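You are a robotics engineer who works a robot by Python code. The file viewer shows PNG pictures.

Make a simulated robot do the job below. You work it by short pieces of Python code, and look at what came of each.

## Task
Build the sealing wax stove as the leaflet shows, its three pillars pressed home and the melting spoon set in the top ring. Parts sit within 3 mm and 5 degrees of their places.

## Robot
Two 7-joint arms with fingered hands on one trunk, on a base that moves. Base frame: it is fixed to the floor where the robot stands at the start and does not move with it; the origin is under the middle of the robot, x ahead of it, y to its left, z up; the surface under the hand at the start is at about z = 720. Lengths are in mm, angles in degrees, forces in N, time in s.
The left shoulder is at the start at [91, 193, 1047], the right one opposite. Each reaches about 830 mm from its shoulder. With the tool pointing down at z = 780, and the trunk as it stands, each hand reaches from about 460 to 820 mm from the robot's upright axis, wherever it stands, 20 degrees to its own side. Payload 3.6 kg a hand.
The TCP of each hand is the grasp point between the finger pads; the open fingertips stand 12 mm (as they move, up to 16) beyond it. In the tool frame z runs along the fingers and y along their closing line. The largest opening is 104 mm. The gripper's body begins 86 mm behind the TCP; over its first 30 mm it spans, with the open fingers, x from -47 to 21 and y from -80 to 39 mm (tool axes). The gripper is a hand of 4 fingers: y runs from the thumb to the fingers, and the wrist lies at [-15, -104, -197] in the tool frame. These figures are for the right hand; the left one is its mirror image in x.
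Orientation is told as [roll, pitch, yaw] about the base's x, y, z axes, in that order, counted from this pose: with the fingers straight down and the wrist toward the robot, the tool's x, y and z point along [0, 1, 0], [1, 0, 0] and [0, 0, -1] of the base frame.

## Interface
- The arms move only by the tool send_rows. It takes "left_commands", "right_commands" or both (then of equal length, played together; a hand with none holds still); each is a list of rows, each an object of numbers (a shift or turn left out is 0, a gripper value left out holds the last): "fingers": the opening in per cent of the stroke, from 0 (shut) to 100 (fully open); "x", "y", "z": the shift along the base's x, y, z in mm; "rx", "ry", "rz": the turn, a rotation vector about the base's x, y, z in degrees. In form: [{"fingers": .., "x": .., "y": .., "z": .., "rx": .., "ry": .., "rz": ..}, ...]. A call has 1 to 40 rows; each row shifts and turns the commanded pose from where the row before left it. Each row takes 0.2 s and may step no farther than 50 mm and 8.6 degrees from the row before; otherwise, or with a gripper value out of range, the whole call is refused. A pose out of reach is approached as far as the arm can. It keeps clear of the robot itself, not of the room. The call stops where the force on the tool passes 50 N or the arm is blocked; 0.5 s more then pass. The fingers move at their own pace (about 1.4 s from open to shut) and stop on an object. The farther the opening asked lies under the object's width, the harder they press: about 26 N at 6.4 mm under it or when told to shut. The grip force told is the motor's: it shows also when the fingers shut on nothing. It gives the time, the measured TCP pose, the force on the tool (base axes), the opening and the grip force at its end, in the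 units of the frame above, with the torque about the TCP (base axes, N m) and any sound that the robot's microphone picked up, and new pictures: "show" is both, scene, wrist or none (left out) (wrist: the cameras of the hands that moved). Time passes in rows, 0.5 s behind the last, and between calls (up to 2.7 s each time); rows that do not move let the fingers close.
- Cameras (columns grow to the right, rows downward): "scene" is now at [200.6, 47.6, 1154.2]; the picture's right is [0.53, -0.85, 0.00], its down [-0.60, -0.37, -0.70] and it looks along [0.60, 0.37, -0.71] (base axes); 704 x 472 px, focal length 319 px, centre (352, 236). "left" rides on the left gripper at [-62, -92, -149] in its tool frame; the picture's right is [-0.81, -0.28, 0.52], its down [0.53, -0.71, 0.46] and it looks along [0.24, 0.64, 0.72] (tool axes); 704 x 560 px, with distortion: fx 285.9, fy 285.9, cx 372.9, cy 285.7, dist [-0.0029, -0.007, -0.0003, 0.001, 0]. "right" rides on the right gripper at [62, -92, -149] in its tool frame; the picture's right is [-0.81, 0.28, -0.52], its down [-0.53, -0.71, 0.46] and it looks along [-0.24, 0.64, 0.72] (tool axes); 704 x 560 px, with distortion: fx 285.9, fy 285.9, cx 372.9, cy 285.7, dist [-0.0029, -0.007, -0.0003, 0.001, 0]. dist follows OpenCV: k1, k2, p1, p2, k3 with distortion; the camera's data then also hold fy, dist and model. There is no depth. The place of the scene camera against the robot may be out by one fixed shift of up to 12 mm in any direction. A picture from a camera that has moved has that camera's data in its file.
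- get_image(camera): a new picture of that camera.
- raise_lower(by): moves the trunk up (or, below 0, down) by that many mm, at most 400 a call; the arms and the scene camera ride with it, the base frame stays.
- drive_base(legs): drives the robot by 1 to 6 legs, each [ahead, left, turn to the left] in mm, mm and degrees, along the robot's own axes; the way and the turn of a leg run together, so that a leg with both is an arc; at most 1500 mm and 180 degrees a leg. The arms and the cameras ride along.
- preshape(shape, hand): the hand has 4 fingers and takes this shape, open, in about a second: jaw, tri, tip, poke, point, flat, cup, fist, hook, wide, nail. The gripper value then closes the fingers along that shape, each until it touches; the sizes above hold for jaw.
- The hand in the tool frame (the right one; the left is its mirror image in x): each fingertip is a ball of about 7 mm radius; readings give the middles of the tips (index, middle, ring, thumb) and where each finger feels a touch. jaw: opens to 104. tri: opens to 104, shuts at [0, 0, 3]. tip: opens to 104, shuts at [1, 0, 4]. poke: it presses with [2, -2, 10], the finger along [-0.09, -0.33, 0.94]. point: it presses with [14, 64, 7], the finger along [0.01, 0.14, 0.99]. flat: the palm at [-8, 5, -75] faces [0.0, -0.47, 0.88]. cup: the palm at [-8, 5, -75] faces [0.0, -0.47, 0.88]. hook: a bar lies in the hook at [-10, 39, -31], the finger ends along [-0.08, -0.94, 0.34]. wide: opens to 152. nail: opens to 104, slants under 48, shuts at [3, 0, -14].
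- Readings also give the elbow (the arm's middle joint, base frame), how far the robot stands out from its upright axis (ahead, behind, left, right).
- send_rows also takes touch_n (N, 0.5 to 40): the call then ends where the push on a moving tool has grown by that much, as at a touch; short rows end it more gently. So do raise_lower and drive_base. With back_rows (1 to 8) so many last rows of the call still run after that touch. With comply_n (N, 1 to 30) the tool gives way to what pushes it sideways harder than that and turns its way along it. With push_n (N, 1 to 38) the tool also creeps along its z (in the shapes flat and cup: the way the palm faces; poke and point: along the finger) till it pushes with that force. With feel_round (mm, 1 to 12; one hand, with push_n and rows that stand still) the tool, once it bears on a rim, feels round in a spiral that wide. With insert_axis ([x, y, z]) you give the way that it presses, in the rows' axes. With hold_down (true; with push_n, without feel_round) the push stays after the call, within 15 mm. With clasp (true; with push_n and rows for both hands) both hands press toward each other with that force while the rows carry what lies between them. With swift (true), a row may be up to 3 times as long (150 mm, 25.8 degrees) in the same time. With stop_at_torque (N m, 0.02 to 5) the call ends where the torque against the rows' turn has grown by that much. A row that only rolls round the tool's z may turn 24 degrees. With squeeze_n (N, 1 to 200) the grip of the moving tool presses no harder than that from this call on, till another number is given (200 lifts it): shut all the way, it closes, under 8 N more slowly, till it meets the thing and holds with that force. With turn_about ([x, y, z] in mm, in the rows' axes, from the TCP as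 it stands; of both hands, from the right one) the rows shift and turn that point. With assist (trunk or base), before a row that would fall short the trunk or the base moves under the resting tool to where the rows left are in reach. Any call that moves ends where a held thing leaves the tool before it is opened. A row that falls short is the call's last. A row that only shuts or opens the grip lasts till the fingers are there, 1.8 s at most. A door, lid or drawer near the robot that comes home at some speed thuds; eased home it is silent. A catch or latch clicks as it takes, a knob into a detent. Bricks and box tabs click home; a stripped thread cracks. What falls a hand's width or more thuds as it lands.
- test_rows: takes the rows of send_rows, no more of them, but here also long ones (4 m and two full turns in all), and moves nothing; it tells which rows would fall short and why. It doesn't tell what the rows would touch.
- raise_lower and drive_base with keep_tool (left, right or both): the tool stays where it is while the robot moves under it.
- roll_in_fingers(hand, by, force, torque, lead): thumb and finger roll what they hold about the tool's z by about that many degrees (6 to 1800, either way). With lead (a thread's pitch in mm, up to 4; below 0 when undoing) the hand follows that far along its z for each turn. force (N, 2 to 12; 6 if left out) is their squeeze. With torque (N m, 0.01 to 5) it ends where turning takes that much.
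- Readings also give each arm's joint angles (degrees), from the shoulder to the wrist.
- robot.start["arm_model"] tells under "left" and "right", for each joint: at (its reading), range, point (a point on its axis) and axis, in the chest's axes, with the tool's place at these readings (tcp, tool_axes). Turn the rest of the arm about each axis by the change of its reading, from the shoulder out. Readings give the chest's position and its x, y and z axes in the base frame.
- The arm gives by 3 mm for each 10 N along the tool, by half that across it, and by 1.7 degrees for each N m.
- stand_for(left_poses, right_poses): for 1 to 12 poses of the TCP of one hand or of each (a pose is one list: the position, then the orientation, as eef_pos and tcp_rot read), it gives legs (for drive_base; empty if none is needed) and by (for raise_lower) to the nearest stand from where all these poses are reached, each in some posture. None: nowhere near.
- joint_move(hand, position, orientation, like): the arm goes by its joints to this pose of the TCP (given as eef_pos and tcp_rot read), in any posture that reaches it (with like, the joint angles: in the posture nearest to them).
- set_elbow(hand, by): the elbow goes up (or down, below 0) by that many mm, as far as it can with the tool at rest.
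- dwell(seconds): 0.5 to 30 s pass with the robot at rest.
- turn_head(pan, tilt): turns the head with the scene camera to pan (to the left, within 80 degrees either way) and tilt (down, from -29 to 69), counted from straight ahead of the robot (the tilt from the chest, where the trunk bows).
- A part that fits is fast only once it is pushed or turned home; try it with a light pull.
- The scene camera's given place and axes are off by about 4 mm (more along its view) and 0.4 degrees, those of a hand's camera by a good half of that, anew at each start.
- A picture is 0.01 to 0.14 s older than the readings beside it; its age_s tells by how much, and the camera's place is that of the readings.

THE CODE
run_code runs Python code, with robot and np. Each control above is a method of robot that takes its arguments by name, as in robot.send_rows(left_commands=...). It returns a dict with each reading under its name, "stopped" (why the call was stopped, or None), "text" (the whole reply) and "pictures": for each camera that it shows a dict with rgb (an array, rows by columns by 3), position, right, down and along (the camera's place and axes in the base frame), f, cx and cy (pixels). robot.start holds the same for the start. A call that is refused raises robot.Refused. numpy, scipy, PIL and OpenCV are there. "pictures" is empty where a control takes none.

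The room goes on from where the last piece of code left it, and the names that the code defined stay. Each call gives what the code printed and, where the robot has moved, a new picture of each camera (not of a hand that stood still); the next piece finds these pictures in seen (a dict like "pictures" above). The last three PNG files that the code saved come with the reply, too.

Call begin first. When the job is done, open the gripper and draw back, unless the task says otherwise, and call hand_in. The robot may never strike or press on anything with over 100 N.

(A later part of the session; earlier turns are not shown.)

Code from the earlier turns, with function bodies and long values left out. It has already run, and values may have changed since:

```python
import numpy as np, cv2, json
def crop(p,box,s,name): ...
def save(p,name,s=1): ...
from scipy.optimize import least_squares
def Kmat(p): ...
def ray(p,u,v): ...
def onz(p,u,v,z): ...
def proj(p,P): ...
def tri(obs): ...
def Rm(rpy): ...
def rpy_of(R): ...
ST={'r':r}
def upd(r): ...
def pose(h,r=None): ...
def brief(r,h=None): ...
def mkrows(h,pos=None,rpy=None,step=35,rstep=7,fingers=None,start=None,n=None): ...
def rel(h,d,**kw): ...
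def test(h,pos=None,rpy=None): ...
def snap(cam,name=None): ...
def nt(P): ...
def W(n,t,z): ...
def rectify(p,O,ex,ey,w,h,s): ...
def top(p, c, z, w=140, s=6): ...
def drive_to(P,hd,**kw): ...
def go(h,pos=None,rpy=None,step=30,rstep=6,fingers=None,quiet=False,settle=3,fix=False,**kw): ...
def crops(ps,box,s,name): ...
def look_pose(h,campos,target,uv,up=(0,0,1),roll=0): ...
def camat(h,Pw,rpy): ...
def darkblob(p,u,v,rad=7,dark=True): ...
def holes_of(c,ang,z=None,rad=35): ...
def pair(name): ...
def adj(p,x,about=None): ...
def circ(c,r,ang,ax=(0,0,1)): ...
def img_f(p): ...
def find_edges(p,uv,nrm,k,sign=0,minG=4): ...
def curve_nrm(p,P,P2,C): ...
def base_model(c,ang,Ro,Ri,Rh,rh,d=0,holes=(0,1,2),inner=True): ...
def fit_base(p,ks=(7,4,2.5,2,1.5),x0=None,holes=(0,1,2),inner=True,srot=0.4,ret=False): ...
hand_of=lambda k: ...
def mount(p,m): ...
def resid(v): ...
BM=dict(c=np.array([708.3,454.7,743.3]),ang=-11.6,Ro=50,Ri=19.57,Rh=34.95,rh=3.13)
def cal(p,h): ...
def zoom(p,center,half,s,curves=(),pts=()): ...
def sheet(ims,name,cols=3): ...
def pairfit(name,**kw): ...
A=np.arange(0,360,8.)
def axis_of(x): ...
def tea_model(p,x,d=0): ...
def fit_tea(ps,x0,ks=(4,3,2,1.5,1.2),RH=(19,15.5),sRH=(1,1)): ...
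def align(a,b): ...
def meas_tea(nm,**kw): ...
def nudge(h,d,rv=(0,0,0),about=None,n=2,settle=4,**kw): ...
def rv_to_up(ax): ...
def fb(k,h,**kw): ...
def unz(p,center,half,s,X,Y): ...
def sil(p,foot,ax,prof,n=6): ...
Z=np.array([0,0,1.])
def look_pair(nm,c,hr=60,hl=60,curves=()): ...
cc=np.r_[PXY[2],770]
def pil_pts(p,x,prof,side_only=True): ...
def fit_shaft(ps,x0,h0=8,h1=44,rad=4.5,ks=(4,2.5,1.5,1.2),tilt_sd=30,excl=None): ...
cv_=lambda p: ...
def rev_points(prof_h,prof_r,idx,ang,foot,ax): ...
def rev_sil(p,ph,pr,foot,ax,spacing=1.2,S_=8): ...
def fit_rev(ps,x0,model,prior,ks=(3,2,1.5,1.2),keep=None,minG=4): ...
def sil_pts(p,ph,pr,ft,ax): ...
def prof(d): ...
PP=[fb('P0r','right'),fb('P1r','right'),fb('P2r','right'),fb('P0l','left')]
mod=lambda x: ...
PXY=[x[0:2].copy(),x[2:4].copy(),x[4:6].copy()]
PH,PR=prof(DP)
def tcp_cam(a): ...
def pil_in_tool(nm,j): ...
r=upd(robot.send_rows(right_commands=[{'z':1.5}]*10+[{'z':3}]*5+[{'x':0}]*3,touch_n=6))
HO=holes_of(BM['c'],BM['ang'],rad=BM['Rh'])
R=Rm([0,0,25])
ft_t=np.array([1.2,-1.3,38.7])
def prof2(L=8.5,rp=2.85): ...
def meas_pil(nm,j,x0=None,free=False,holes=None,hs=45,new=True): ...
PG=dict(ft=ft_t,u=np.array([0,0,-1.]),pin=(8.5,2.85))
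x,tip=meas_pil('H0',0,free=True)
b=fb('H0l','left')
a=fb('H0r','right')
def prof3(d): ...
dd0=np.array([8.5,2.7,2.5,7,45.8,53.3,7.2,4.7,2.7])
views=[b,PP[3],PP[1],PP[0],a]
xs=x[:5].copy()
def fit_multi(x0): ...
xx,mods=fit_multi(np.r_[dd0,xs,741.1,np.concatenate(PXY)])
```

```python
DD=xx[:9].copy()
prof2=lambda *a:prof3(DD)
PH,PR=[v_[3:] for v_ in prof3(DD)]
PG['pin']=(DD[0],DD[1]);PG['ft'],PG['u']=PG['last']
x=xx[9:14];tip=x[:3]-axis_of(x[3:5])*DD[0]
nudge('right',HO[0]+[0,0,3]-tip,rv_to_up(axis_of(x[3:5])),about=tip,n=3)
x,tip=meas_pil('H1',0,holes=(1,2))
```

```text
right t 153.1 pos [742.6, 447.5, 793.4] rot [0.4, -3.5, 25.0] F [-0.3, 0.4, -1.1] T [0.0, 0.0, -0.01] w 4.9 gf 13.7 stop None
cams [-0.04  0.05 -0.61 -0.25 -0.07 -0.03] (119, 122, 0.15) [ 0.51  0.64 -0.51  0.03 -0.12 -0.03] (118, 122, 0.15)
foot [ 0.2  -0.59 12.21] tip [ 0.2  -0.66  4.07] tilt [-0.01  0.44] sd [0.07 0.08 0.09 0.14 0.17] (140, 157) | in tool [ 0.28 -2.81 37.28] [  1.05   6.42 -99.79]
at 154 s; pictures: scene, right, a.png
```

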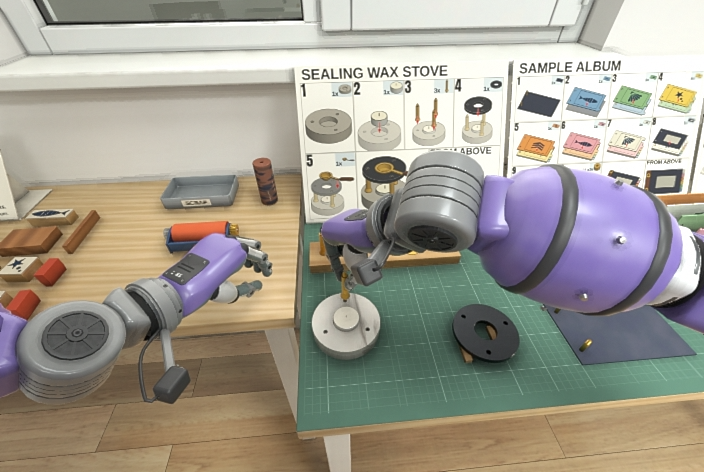

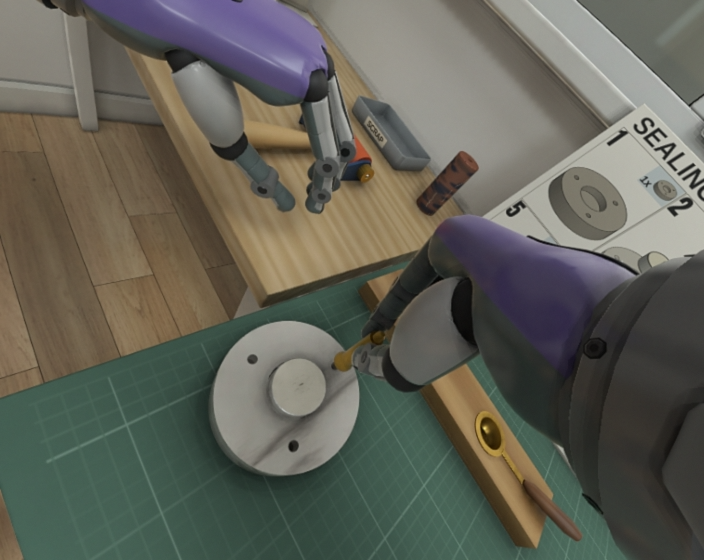

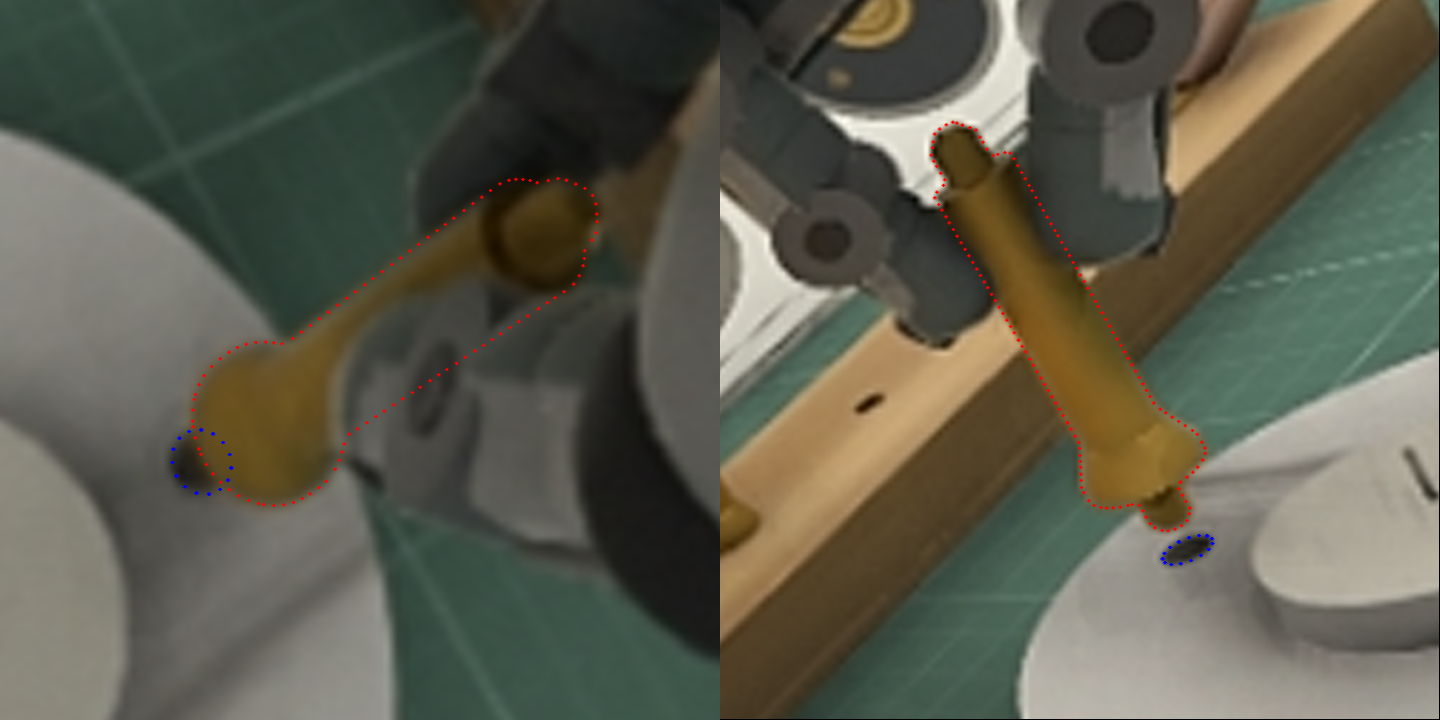

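```python
PG['ft'],PG['u']=PG['last']
nudge('right',HO[0]+[0,0,1.2]-tip,n=2)
x,tip=meas_pil('H2',0,holes=(1,2))
```

```text
right t 154.9 pos [743.0, 446.8, 788.9] rot [0.4, -3.5, 25.0] F [0.4, -0.6, 0.2] T [0.02, 0.01, -0.01] w 4.9 gf 13.9 stop None
cams [-0.44 -0.6  -0.37 -0.15 -0.04 -0.01] (117, 122, 0.14) [ 0.49  0.63 -0.51  0.03 -0.12 -0.03] (116, 122, 0.15)
foot [ 0.27 -0.7   8.33] tip [ 0.24 -0.74  0.18] tilt [0.22 0.28] sd [0.07 0.08 0.07 0.13 0.14] (140, 153) | in tool [ 0.22 -2.87 37.38] [  0.93   6.66 -99.78]
at 155 s; pictures: scene, right, a.png
```

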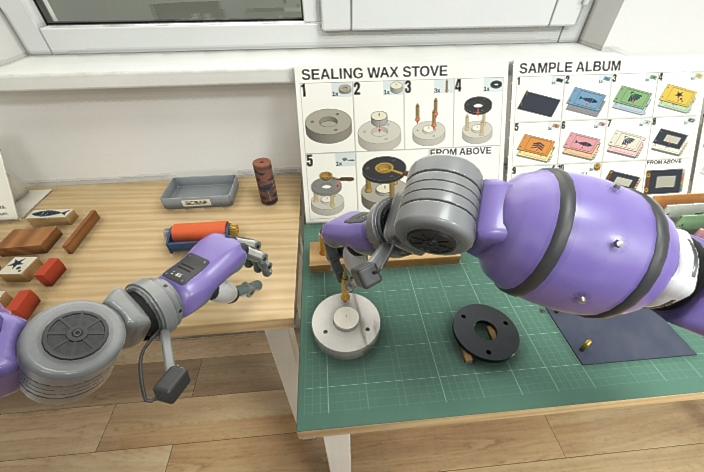

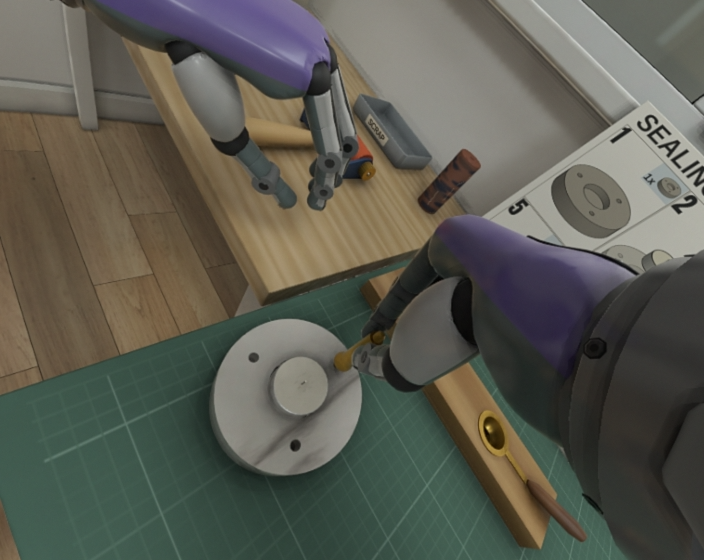

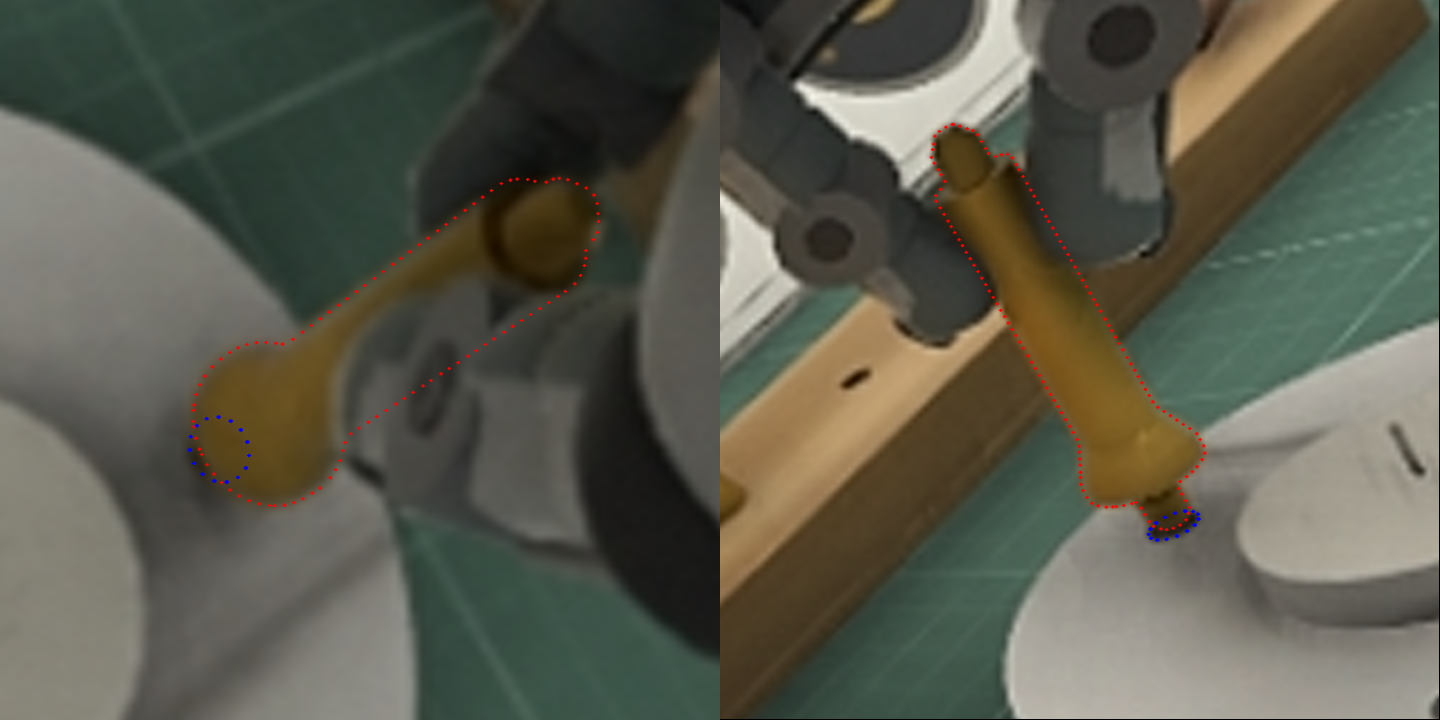

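```python
nudge('right',[-0.2,0.7,0],n=1,settle=5)
x,tip=meas_pil('H3',0,holes=(1,2))
```

```text
right t 156.7 pos [741.8, 448.0, 790.2] rot [0.4, -3.5, 25.0] F [0.1, -1.0, -0.9] T [-0.01, -0.02, 0.0] w 4.9 gf 14.3 stop None
cams [ 0.85  0.25  1.13 -0.04 -0.09  0.05] (117, 122, 0.15) [ 0.49  0.64 -0.5   0.04 -0.12 -0.02] (117, 122, 0.16)
foot [0.64 0.26 7.9 ] tip [ 0.85  0.2  -0.25] tilt [-1.51  0.46] sd [0.07 0.07 0.09 0.14 0.16] (147, 158) | in tool [-0.44 -2.05 37.73] [  2.54   4.05 -99.89]
at 157 s; pictures: scene, a.png
```

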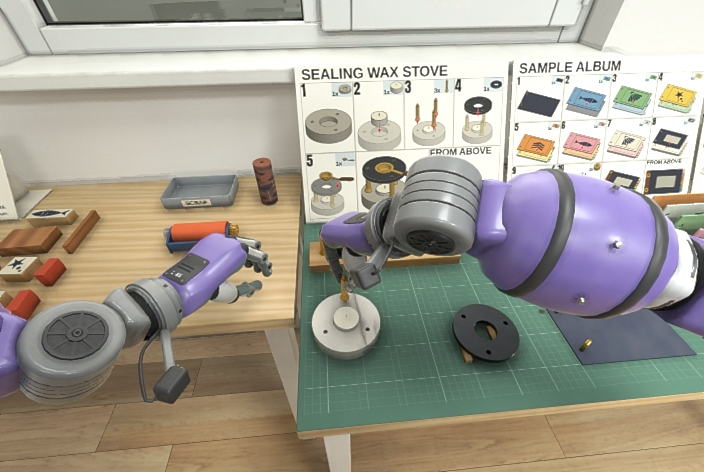

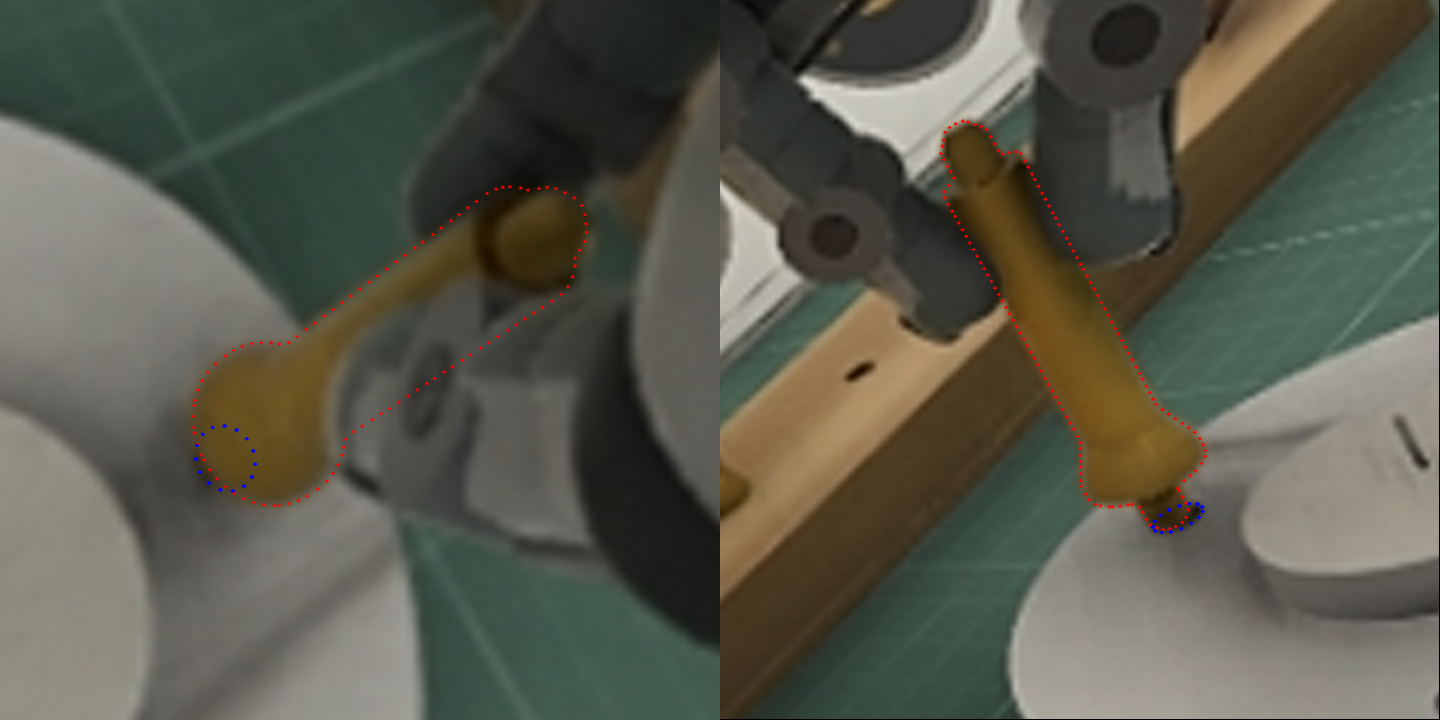

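```python
PG['ft'],PG['u']=PG['last']
nudge('right',[-0.8,-0.1,0],[0,1.0,0],about=tip,n=1,settle=4)
x,tip=meas_pil('H4',0,holes=(1,2))
if np.hypot(*(tip-HO[0])[:2])<0.7:
    r=upd(robot.send_rows(right_commands=[{'z':-0.7}]*12+[{'x':0}]*3,touch_n=3));brief(r,'right');print(r.get('right_touch'),r.get('sound'))
    x,tip=meas_pil('H5',0,holes=(1,2))
```

```text
right t 158.3 pos [741.5, 448.1, 790.1] rot [1.0, -2.7, 25.0] F [-0.4, -0.3, 0.6] T [-0.04, -0.02, -0.02] w 2.9 gf 14.4 stop None
cams [ 0.36  0.26 -0.64 -0.04 -0.01 -0.06] (117, 122, 0.16) [ 0.49  0.66 -0.49  0.04 -0.12 -0.02] (117, 122, 0.17)
foot [0.2  0.76 7.78] tip [ 0.38  0.81 -0.36] tilt [-1.29 -0.39] sd [0.07 0.07 0.08 0.14 0.16] (147, 158) | in tool [-0.49 -1.5  37.77] [  2.12   2.42 -99.95]
at 159 s; pictures: scene, a.png
```

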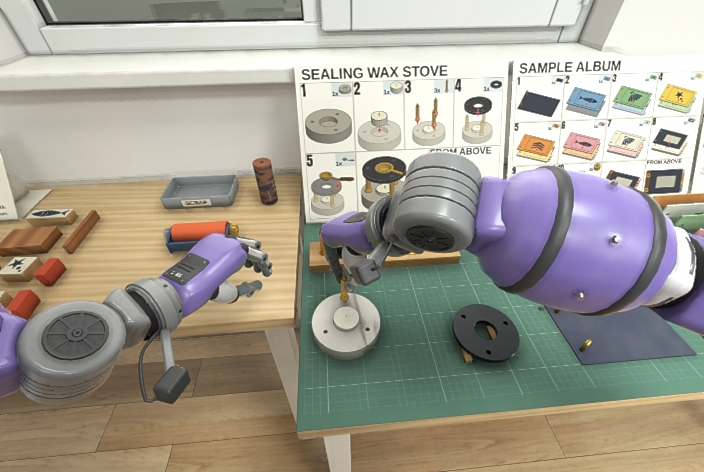

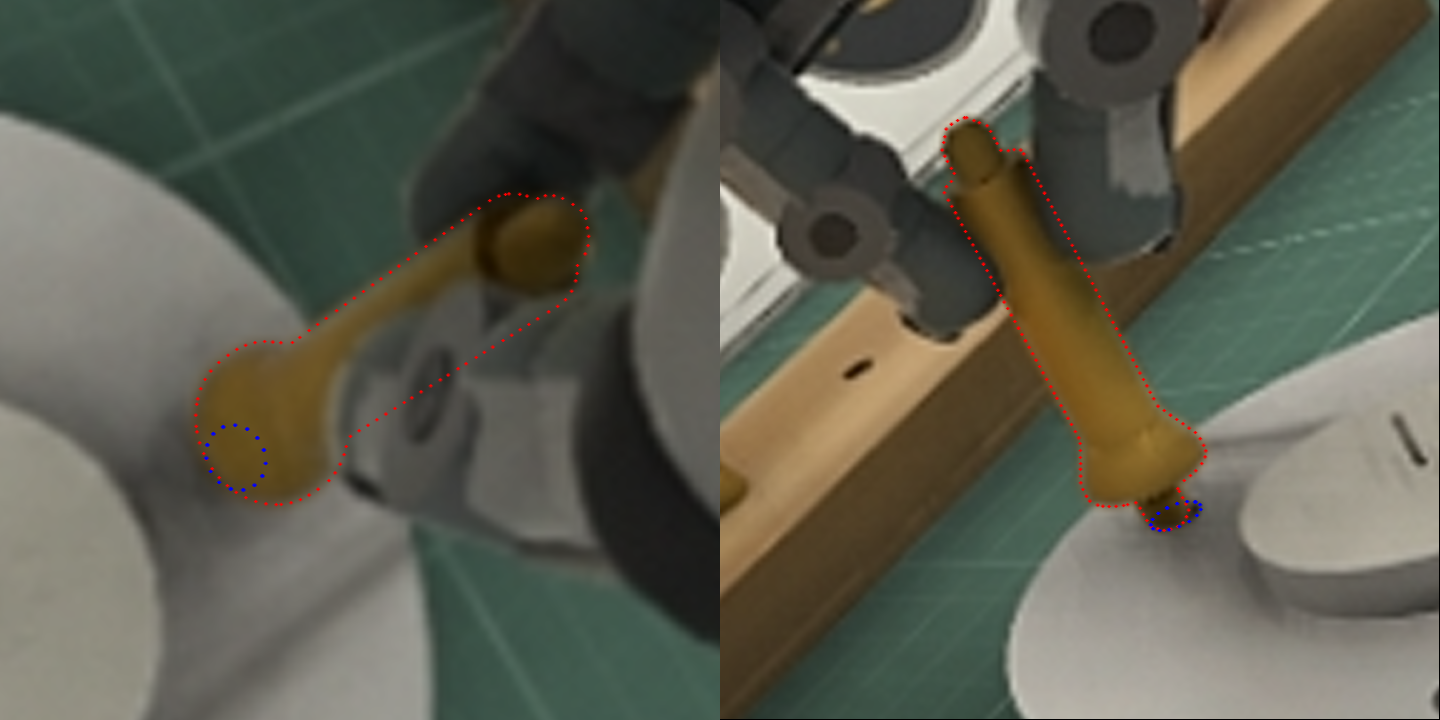

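```python
PG['ft'],PG['u']=PG['last']
nudge('right',[-0.4,-0.7,0],n=1,settle=3)
r=upd(robot.send_rows(right_commands=[{'z':-0.7}]*12+[{'x':0}]*3,touch_n=3));brief(r,'right');print(r.get('right_touch'),r.get('sound'))
x,tip=meas_pil('H5',0,holes=(1,2))
```

```text
right t 159.7 pos [741.5, 448.0, 790.1] rot [1.0, -2.7, 25.0] F [0.7, 0.2, -0.6] T [-0.03, 0.0, -0.02] w 2.9 gf 14.1 stop None
right t 162.9 pos [742.6, 447.4, 781.1] rot [1.0, -2.7, 25.0] F [0.6, -0.8, -0.9] T [-0.02, 0.01, 0.01] w 3.7 gf 14.3 stop None
[[0.8, 3.2, 4.4], None, None, [1.1, -6.6, 3.2]] None
cams [ 0.61  0.11  0.24 -0.07 -0.05  0.01] (116, 122, 0.17) [ 0.5   0.64 -0.5   0.03 -0.12 -0.02] (117, 122, 0.15)
foot [ 0.69  0.02 -0.27] tip [ 0.71  0.06 -8.41] tilt [-0.17 -0.32] sd [0.13 0.15 0.11 0.21 0.23] (104, 115) | in tool [-0.55 -1.74 38.2 ] [  1.35   4.2  -99.9 ]
at 163 s; pictures: scene, right, a.png
```

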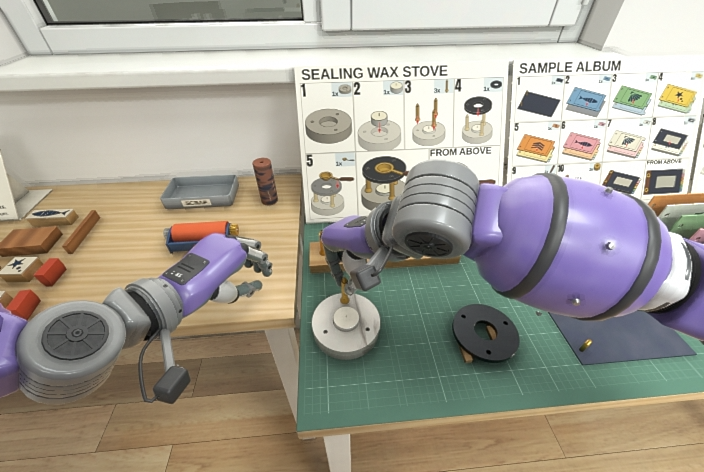

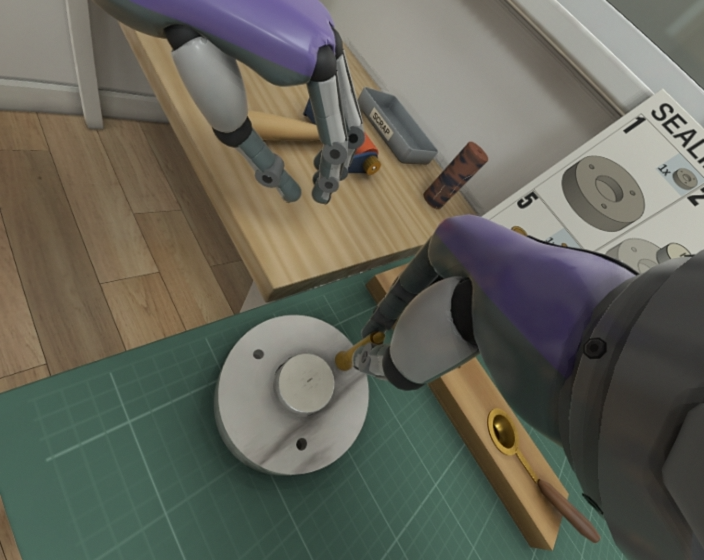

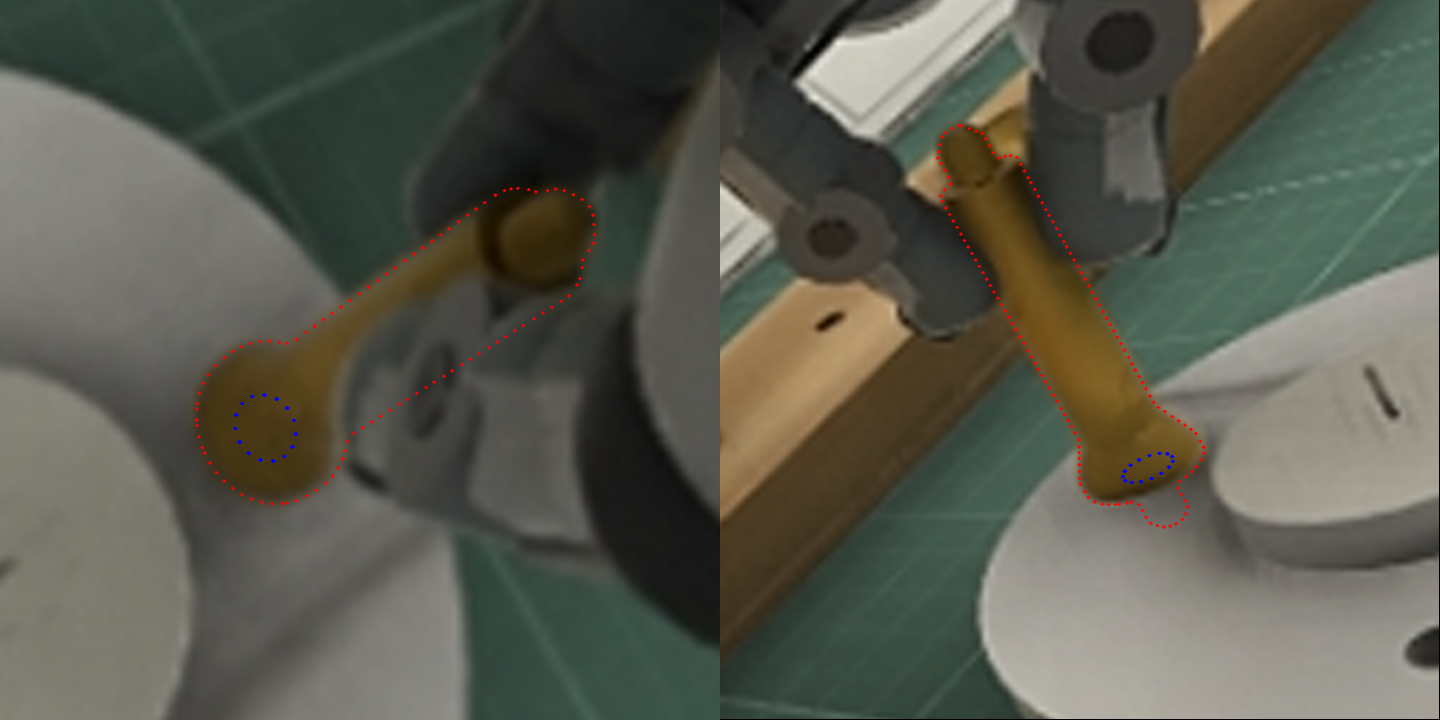

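```python
PG['ft'],PG['u']=PG['last']
r=upd(robot.send_rows(right_commands=[{'x':0}]*6,squeeze_n=22));brief(r,'right')
def extra(r): 
    return [l for l in r['text'].split('\n') if any(w in l.lower() for w in('sound','click','heard','thud','snap','felt','slid'))]
for i in range(8):
    r=upd(robot.send_rows(right_commands=[{'z':-0.4}]*2+[{'x':0}]*4))
    print(r['right_eef_pos'],r.get('right_mean force'),r['right_gripper_force'],r['right_grip_width'],r.get('right_touch'),r['stopped'],extra(r))
    if r['right_mean force'][2]>14: break
x,tip=meas_pil('H6',0,holes=(1,2))
```

```text
right t 164.7 pos [742.6, 447.4, 781.1] rot [1.0, -2.7, 25.0] F [-0.6, -0.4, -0.9] T [-0.03, -0.01, 0.0] w 3.1 gf 21.6 stop None
[743.4, 447.8, 780.8] [0.07, -0.36, 0.88] 22.0 3.2 [[0.8, 3.9, 4.6], None, None, [1.5, -5.8, 3.3]] None []
[743.4, 447.8, 780.6] [0.2, 0.04, 2.33] 21.8 3.2 [[1.4, 2.8, 4.1], None, None, [1.0, -5.8, 3.3]] None []
[743.4, 447.8, 780.6] [0.3, 0.1, 2.21] 21.7 3.2 [[1.1, 3.4, 4.4], None, None, [0.8, -5.8, 2.3]] None []
[743.6, 447.5, 780.5] [0.57, 0.2, 4.46] 21.3 3.5 [[1.1, 3.7, 4.4], None, None, [1.0, -6.2, 1.8]] None ['heard: snap']
[743.7, 447.6, 780.3] [-0.34, -0.58, 5.84] 21.5 3.4 [[0.8, 3.2, 3.8], None, None, [1.9, -6.2, 1.6]] None []
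[742.7, 447.1, 780.7] [-0.24, -0.52, 7.71] 22.2 3.5 [[0.3, 3.1, 3.7], None, None, [1.3, -6.9, 2.2]] None []
[742.7, 447.1, 780.7] [-0.61, -0.38, 7.68] 22.0 3.5 [[0.8, 2.7, 3.6], None, None, [1.2, -5.6, 2.2]] None []
[742.8, 447.2, 780.5] [-0.8, -1.2, 9.67] 21.6 3.9 [[1.3, 3.4, 3.9], None, None, [0.8, -6.6, 2.3]] None []
cams [ 0.07 -0.65 -0.45 -0.04 -0.03 -0.06] (115, 122, 0.15) [ 0.42  0.63 -0.56  0.08 -0.14 -0.05] (117, 122, 0.14)
foot [ 0.24 -0.11 -0.27] tip [ 0.27 -0.2  -8.42] tilt [-0.21  0.63] sd [0.12 0.13 0.11 0.21 0.2 ] (103, 118) | in tool [-0.77 -2.12 36.63] [  2.79   5.4  -99.82]
at 176 s; pictures: scene, a.png
```

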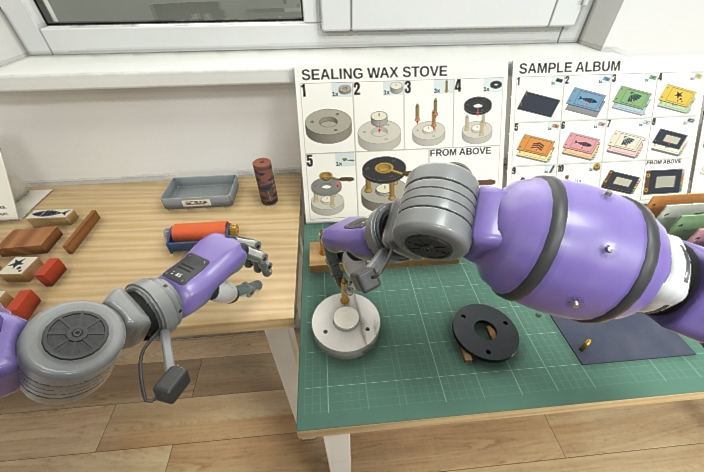

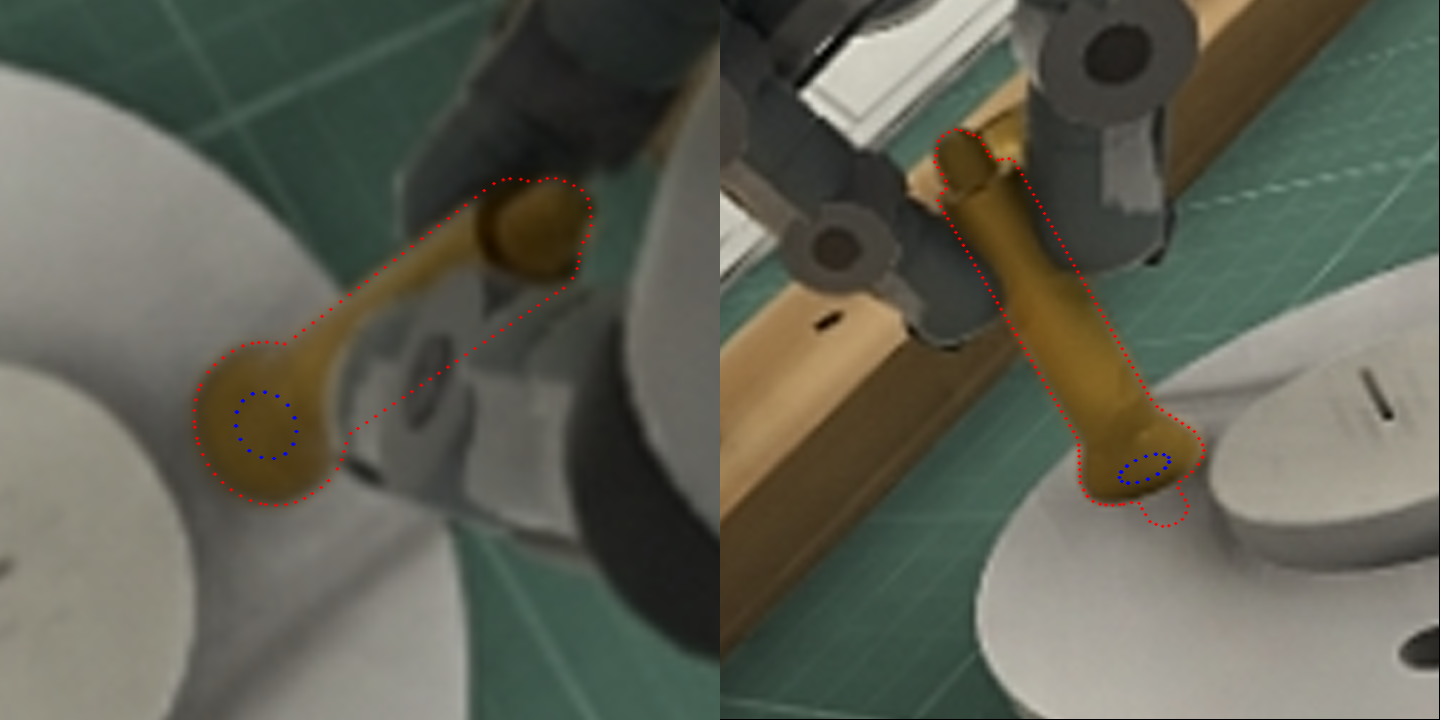

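```python
def pull_test(maxn=14,lim=-1.3):
    F=ST['r'].get('right_mean force',[0,0,9])[2]
    for i in range(maxn):
        st=1.0 if F>3 else 0.45
        r=upd(robot.send_rows(right_commands=[{'z':st}]+[{'x':0}]*5));F=r['right_mean force'][2]
        print(r['right_eef_pos'],r['right_mean force'],extra(r))
        if F<lim: break
    return F
F=pull_test()
b=snap('left','H7l');b=fb('H7l','left');print(b['x'])
sheet([zoom(fb('H6l','left'),HO[0]+[0,0,15],60,6),zoom(b,HO[0]+[0,0,15],60,6)],'a.png',2)
```

```text
[742.9, 447.2, 780.6] [-0.57, -0.88, 8.47] []
[742.9, 447.2, 780.8] [-0.66, -0.47, 6.5] []
[742.7, 446.9, 780.9] [0.39, 0.98, 4.77] []
[742.2, 447.6, 780.8] [0.48, 0.01, 3.54] []
[742.2, 447.6, 780.8] [0.7, 0.21, 3.31] []
[742.0, 447.1, 781.1] [1.13, 1.35, 0.92] []
[742.1, 447.2, 781.1] [0.48, 1.02, 0.04] []
[742.4, 447.2, 781.2] [-0.07, 0.32, -2.17] []
[ 0.55  0.89 -0.45  0.08 -0.11  0.18]
at 186 s; pictures: scene, a.png
```

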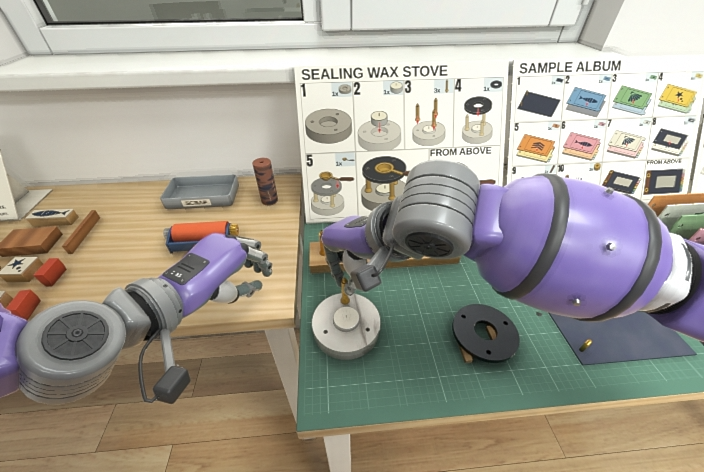

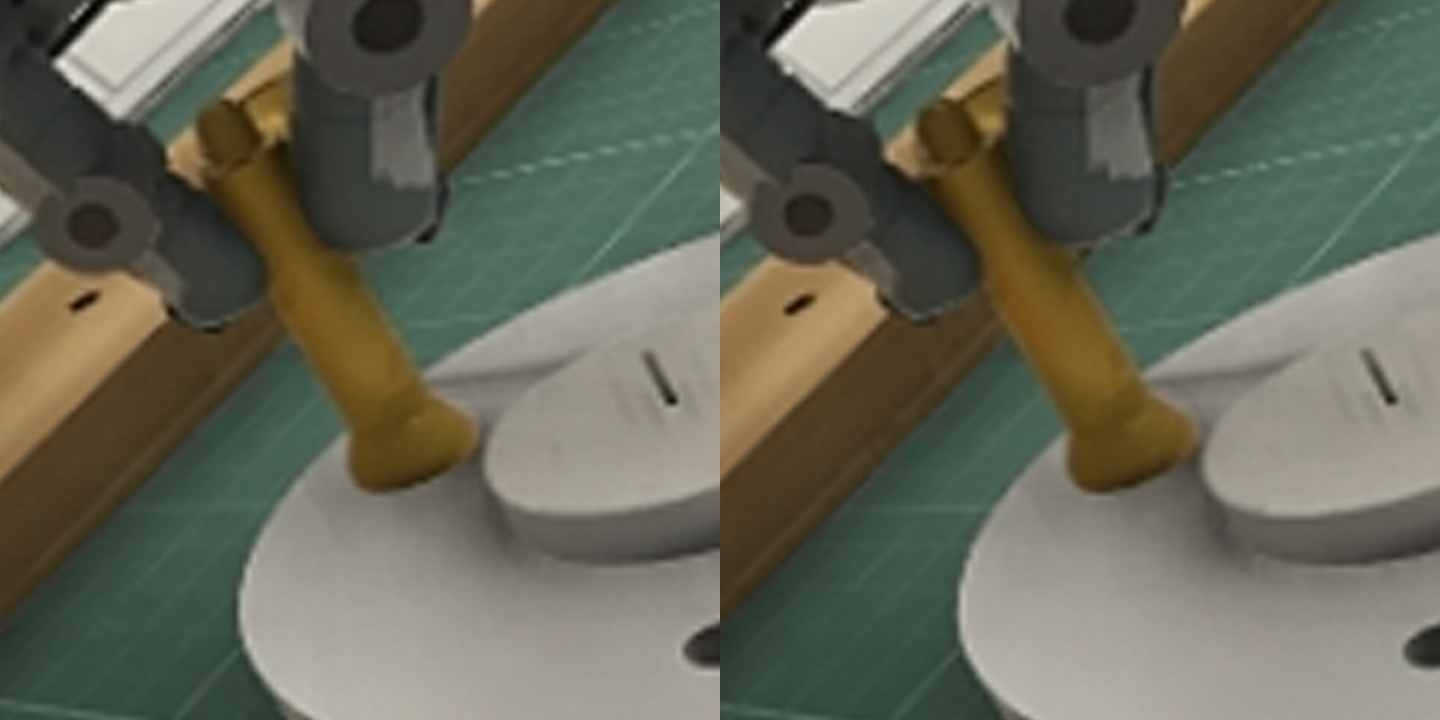

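```python
def release_pil():
    r=upd(robot.send_rows(right_commands=[{'z':-0.7}]*2+[{'x':0}]*4));print(r['right_mean force'],extra(r))
    r=upd(robot.send_rows(right_commands=[{'fingers':24},{'x':0},{'x':0}]));brief(r,'right');print(extra(r))
    nudge('right',[0,0,50],n=6)
def approach_pil(j,yaw=20):
    R=Rm([0,0,yaw]);P=np.r_[PXY[j],779.5]-R@np.array([0.8,-0.8,0])
    go('right',P+[0,0,48],[0,0,yaw],step=15,quiet=True)
    go('right',P,[0,0,yaw],step=6)
    for it in range(3):
        pair('G');o,R=pil_in_tool('G',j)
        e=np.array([o[0]-0.7,o[1]+0.8,0])
        if np.linalg.norm(e)<0.6: break
        nudge('right',R@e)
    return look_pair('G',np.r_[PXY[j],770])
release_pil()
_=approach_pil(1)
```

```text
[-0.23, 0.0, -0.41] []
right t 189.1 pos [743.3, 447.9, 780.0] rot [1.1, -2.7, 25.0] F [0.1, -0.3, 0.6] T [-0.02, -0.02, 0.0] w 25.5 gf 0.2 stop None
[]
right t 191.2 pos [742.0, 449.1, 831.1] rot [1.1, -2.7, 25.0] F [-0.3, 0.1, 0.3] T [0.01, -0.03, 0.01] w 25.5 gf 0.1 stop None
right t 195.8 pos [850.2, 412.4, 778.4] rot [-0.2, -0.1, 20.2] F [0.3, 0.1, -0.9] T [-0.01, -0.03, -0.01] w 25.5 gf 0.0 stop None
cam [-0.54 -1.18 -0.08  0.02  0.01 -1.32] (46, 138, 0.16) pillar [847.87 411.48] (83, 105) tcp [848.61 410.4  778.41] in tool [ 1.29 -0.37  3.99]
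right t 197.6 pos [851.0, 414.5, 778.8] rot [-0.2, -0.1, 20.2] F [0.0, -0.2, -0.3] T [-0.02, -0.01, 0.03] w 25.5 gf 0.0 stop None
cam [-0.34  0.9  -0.58  0.02  0.01 -0.52] (45, 138, 0.13) pillar [848.34 413.2 ] (81, 97) tcp [850.38 412.75 779.33] in tool [ 1.12 -1.78  3.99]
right t 199.4 pos [849.8, 414.8, 779.3] rot [-0.2, -0.1, 20.2] F [-1.0, 0.0, -0.1] T [0.04, 0.03, 0.0] w 25.5 gf 0.1 stop None
cam [-0.53  0.53 -0.5   0.01  0.01 -0.75] (46, 138, 0.14) pillar [848.15 412.85] (79, 98) tcp [849.37 412.6  779.06] in tool [ 0.65 -1.08  3.99]
at 200 s; pictures: scene, right, a.png
```

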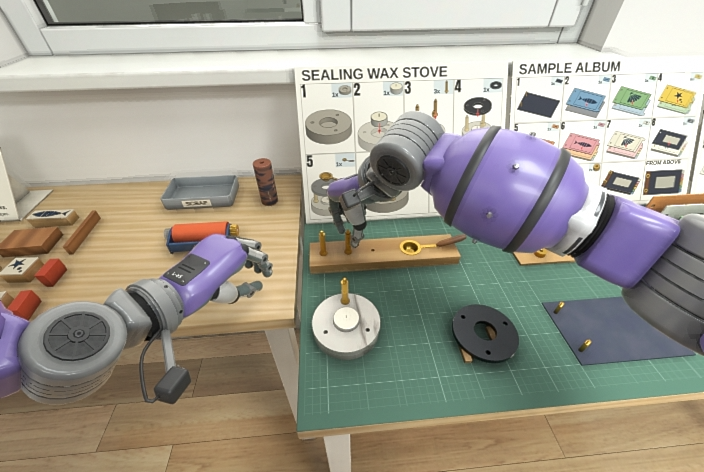

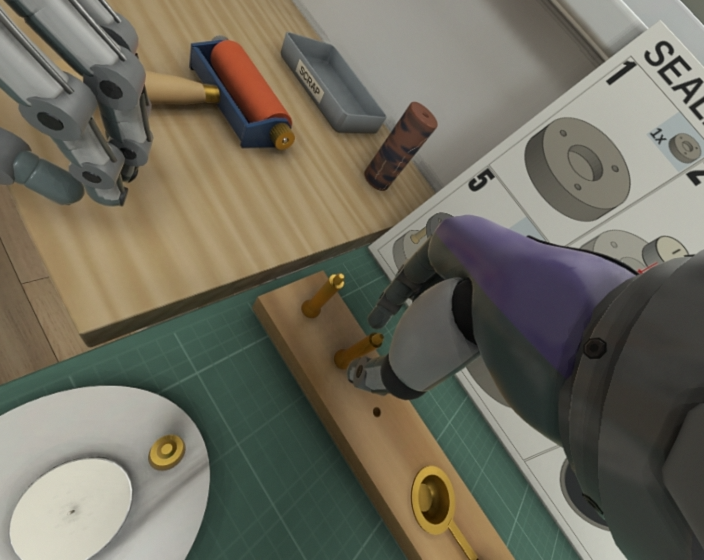

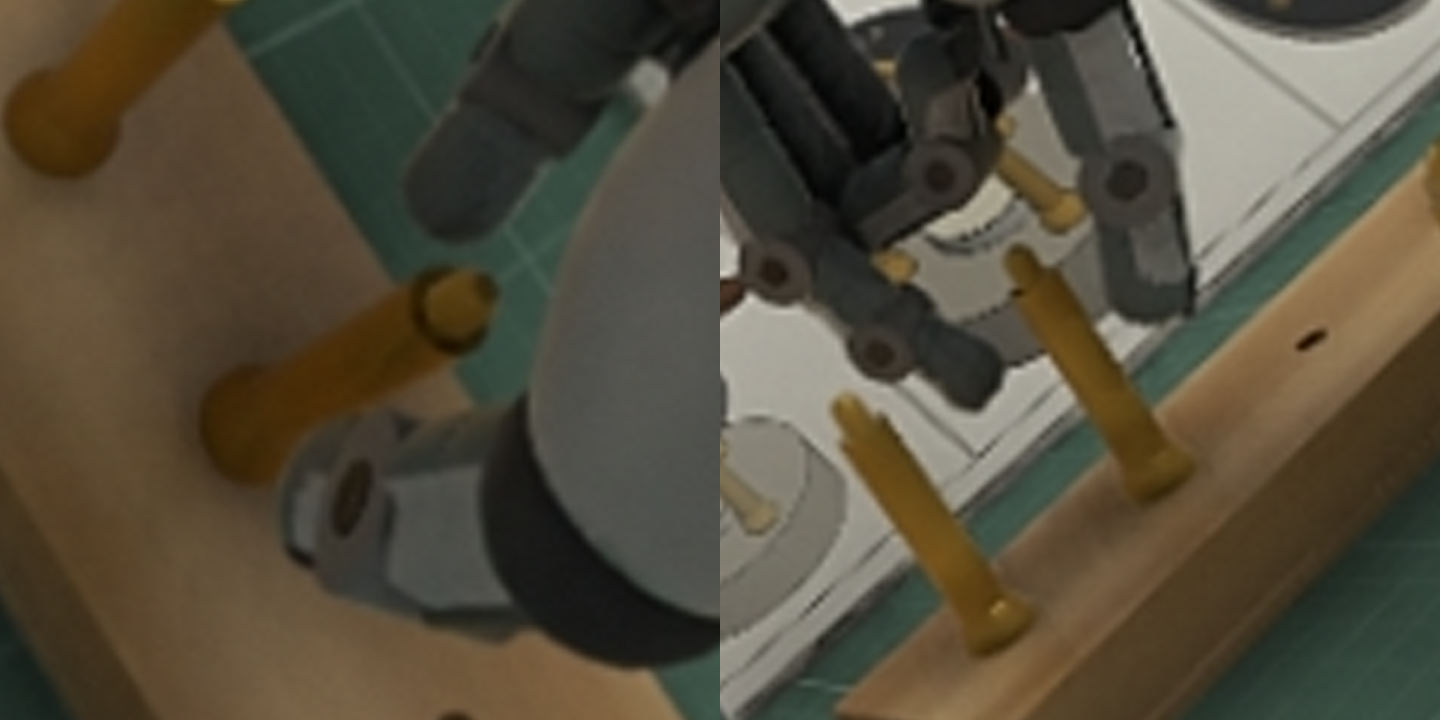

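```python
def grip_lift():
    r=upd(robot.send_rows(right_commands=[{'fingers':0}]+[{'x':0}]*10,squeeze_n=14))
    brief(r,'right');print(r['right_fingertips'],r.get('right_touch'),r.get('right_mean force'))
    tc=r.get('right_touch')
    assert tc and tc[0] and tc[3] and abs(tc[0][0]-tc[3][0])<2.5
    r=upd(robot.send_rows(right_commands=[{'z':1.5}]*10+[{'z':3}]*5+[{'x':0}]*3,touch_n=6))
    brief(r,'right');print(r['right_fingertips'],r.get('right_touch'),r.get('right_mean force'))
    assert not r['stopped'] and r['right_gripper_force']>8
def carry(j,yaw):
    PG['ft']=np.array([0.3,-2.3,37.5]);PG['u']=np.array([.01,.055,-1.]);PG['u']/=np.linalg.norm(PG['u'])
    R=align(Rm([0,0,yaw])@PG['u'],Z)@Rm([0,0,yaw])
    p=pose('right')[0]
    go('right',[p[0]-3,p[1]-3,858],None,step=10,quiet=True,settle=0)
    P=HO[j]+[0,0,15]-R@PG['ft']
    go('right',np.r_[P[:2],858],rpy_of(R),step=15,quiet=True)
    go('right',P,rpy_of(R),step=7)
grip_lift();carry(2,35)
x,tip=meas_pil('I0',2,holes=(1,))
```

```text
right t 203.8 pos [849.8, 414.8, 779.2] rot [-0.2, -0.1, 20.2] F [-0.4, -0.1, 0.7] T [-0.02, 0.01, 0.0] w 5.1 gf 14.4 stop None
[[3.5, 8.3, 4.1], [-9.6, -1.6, -57.7], [-25.4, -4.4, -65.5], [2.2, -10.9, 2.8]] [[4.3, 3.6, 3.7], None, None, [3.6, -6.7, 3.5]] [0.15, -0.01, 0.09]
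right t 207.6 pos [849.5, 415.3, 811.3] rot [-0.2, -0.1, 20.2] F [-0.5, -0.5, -1.1] T [-0.01, -0.03, -0.03] w 5.1 gf 14.3 stop None
[[3.5, 8.3, 4.1], [-9.6, -1.6, -57.7], [-25.4, -4.4, -65.5], [3.3, -11.2, 3.8]] [[3.9, 4.1, 4.0], None, None, [3.4, -5.8, 2.4]] [0.15, -0.06, -0.29]
right t 214.8 pos [684.8, 428.8, 795.4] rot [0.6, -3.0, 35.2] F [-0.1, -0.2, -0.1] T [-0.01, -0.01, 0.02] w 5.1 gf 13.4 stop None
cams [-0.07 -0.6  -0.99 -0.05 -0.04 -0.01] (89, 106, 0.13) [ 0.54  0.89 -0.46  0.07 -0.12  0.04] (99, 106, 0.16)
foot [-2.26  4.57 16.5 ] tip [-2.32  4.62  8.35] tilt [ 0.44 -0.37] sd [0.04 0.06 0.05 0.09 0.13] (191, 213) | in tool [ 4.31 -1.63 36.34] [ -0.03   5.8  -99.84]
at 215 s; pictures: scene, right, a.png
```

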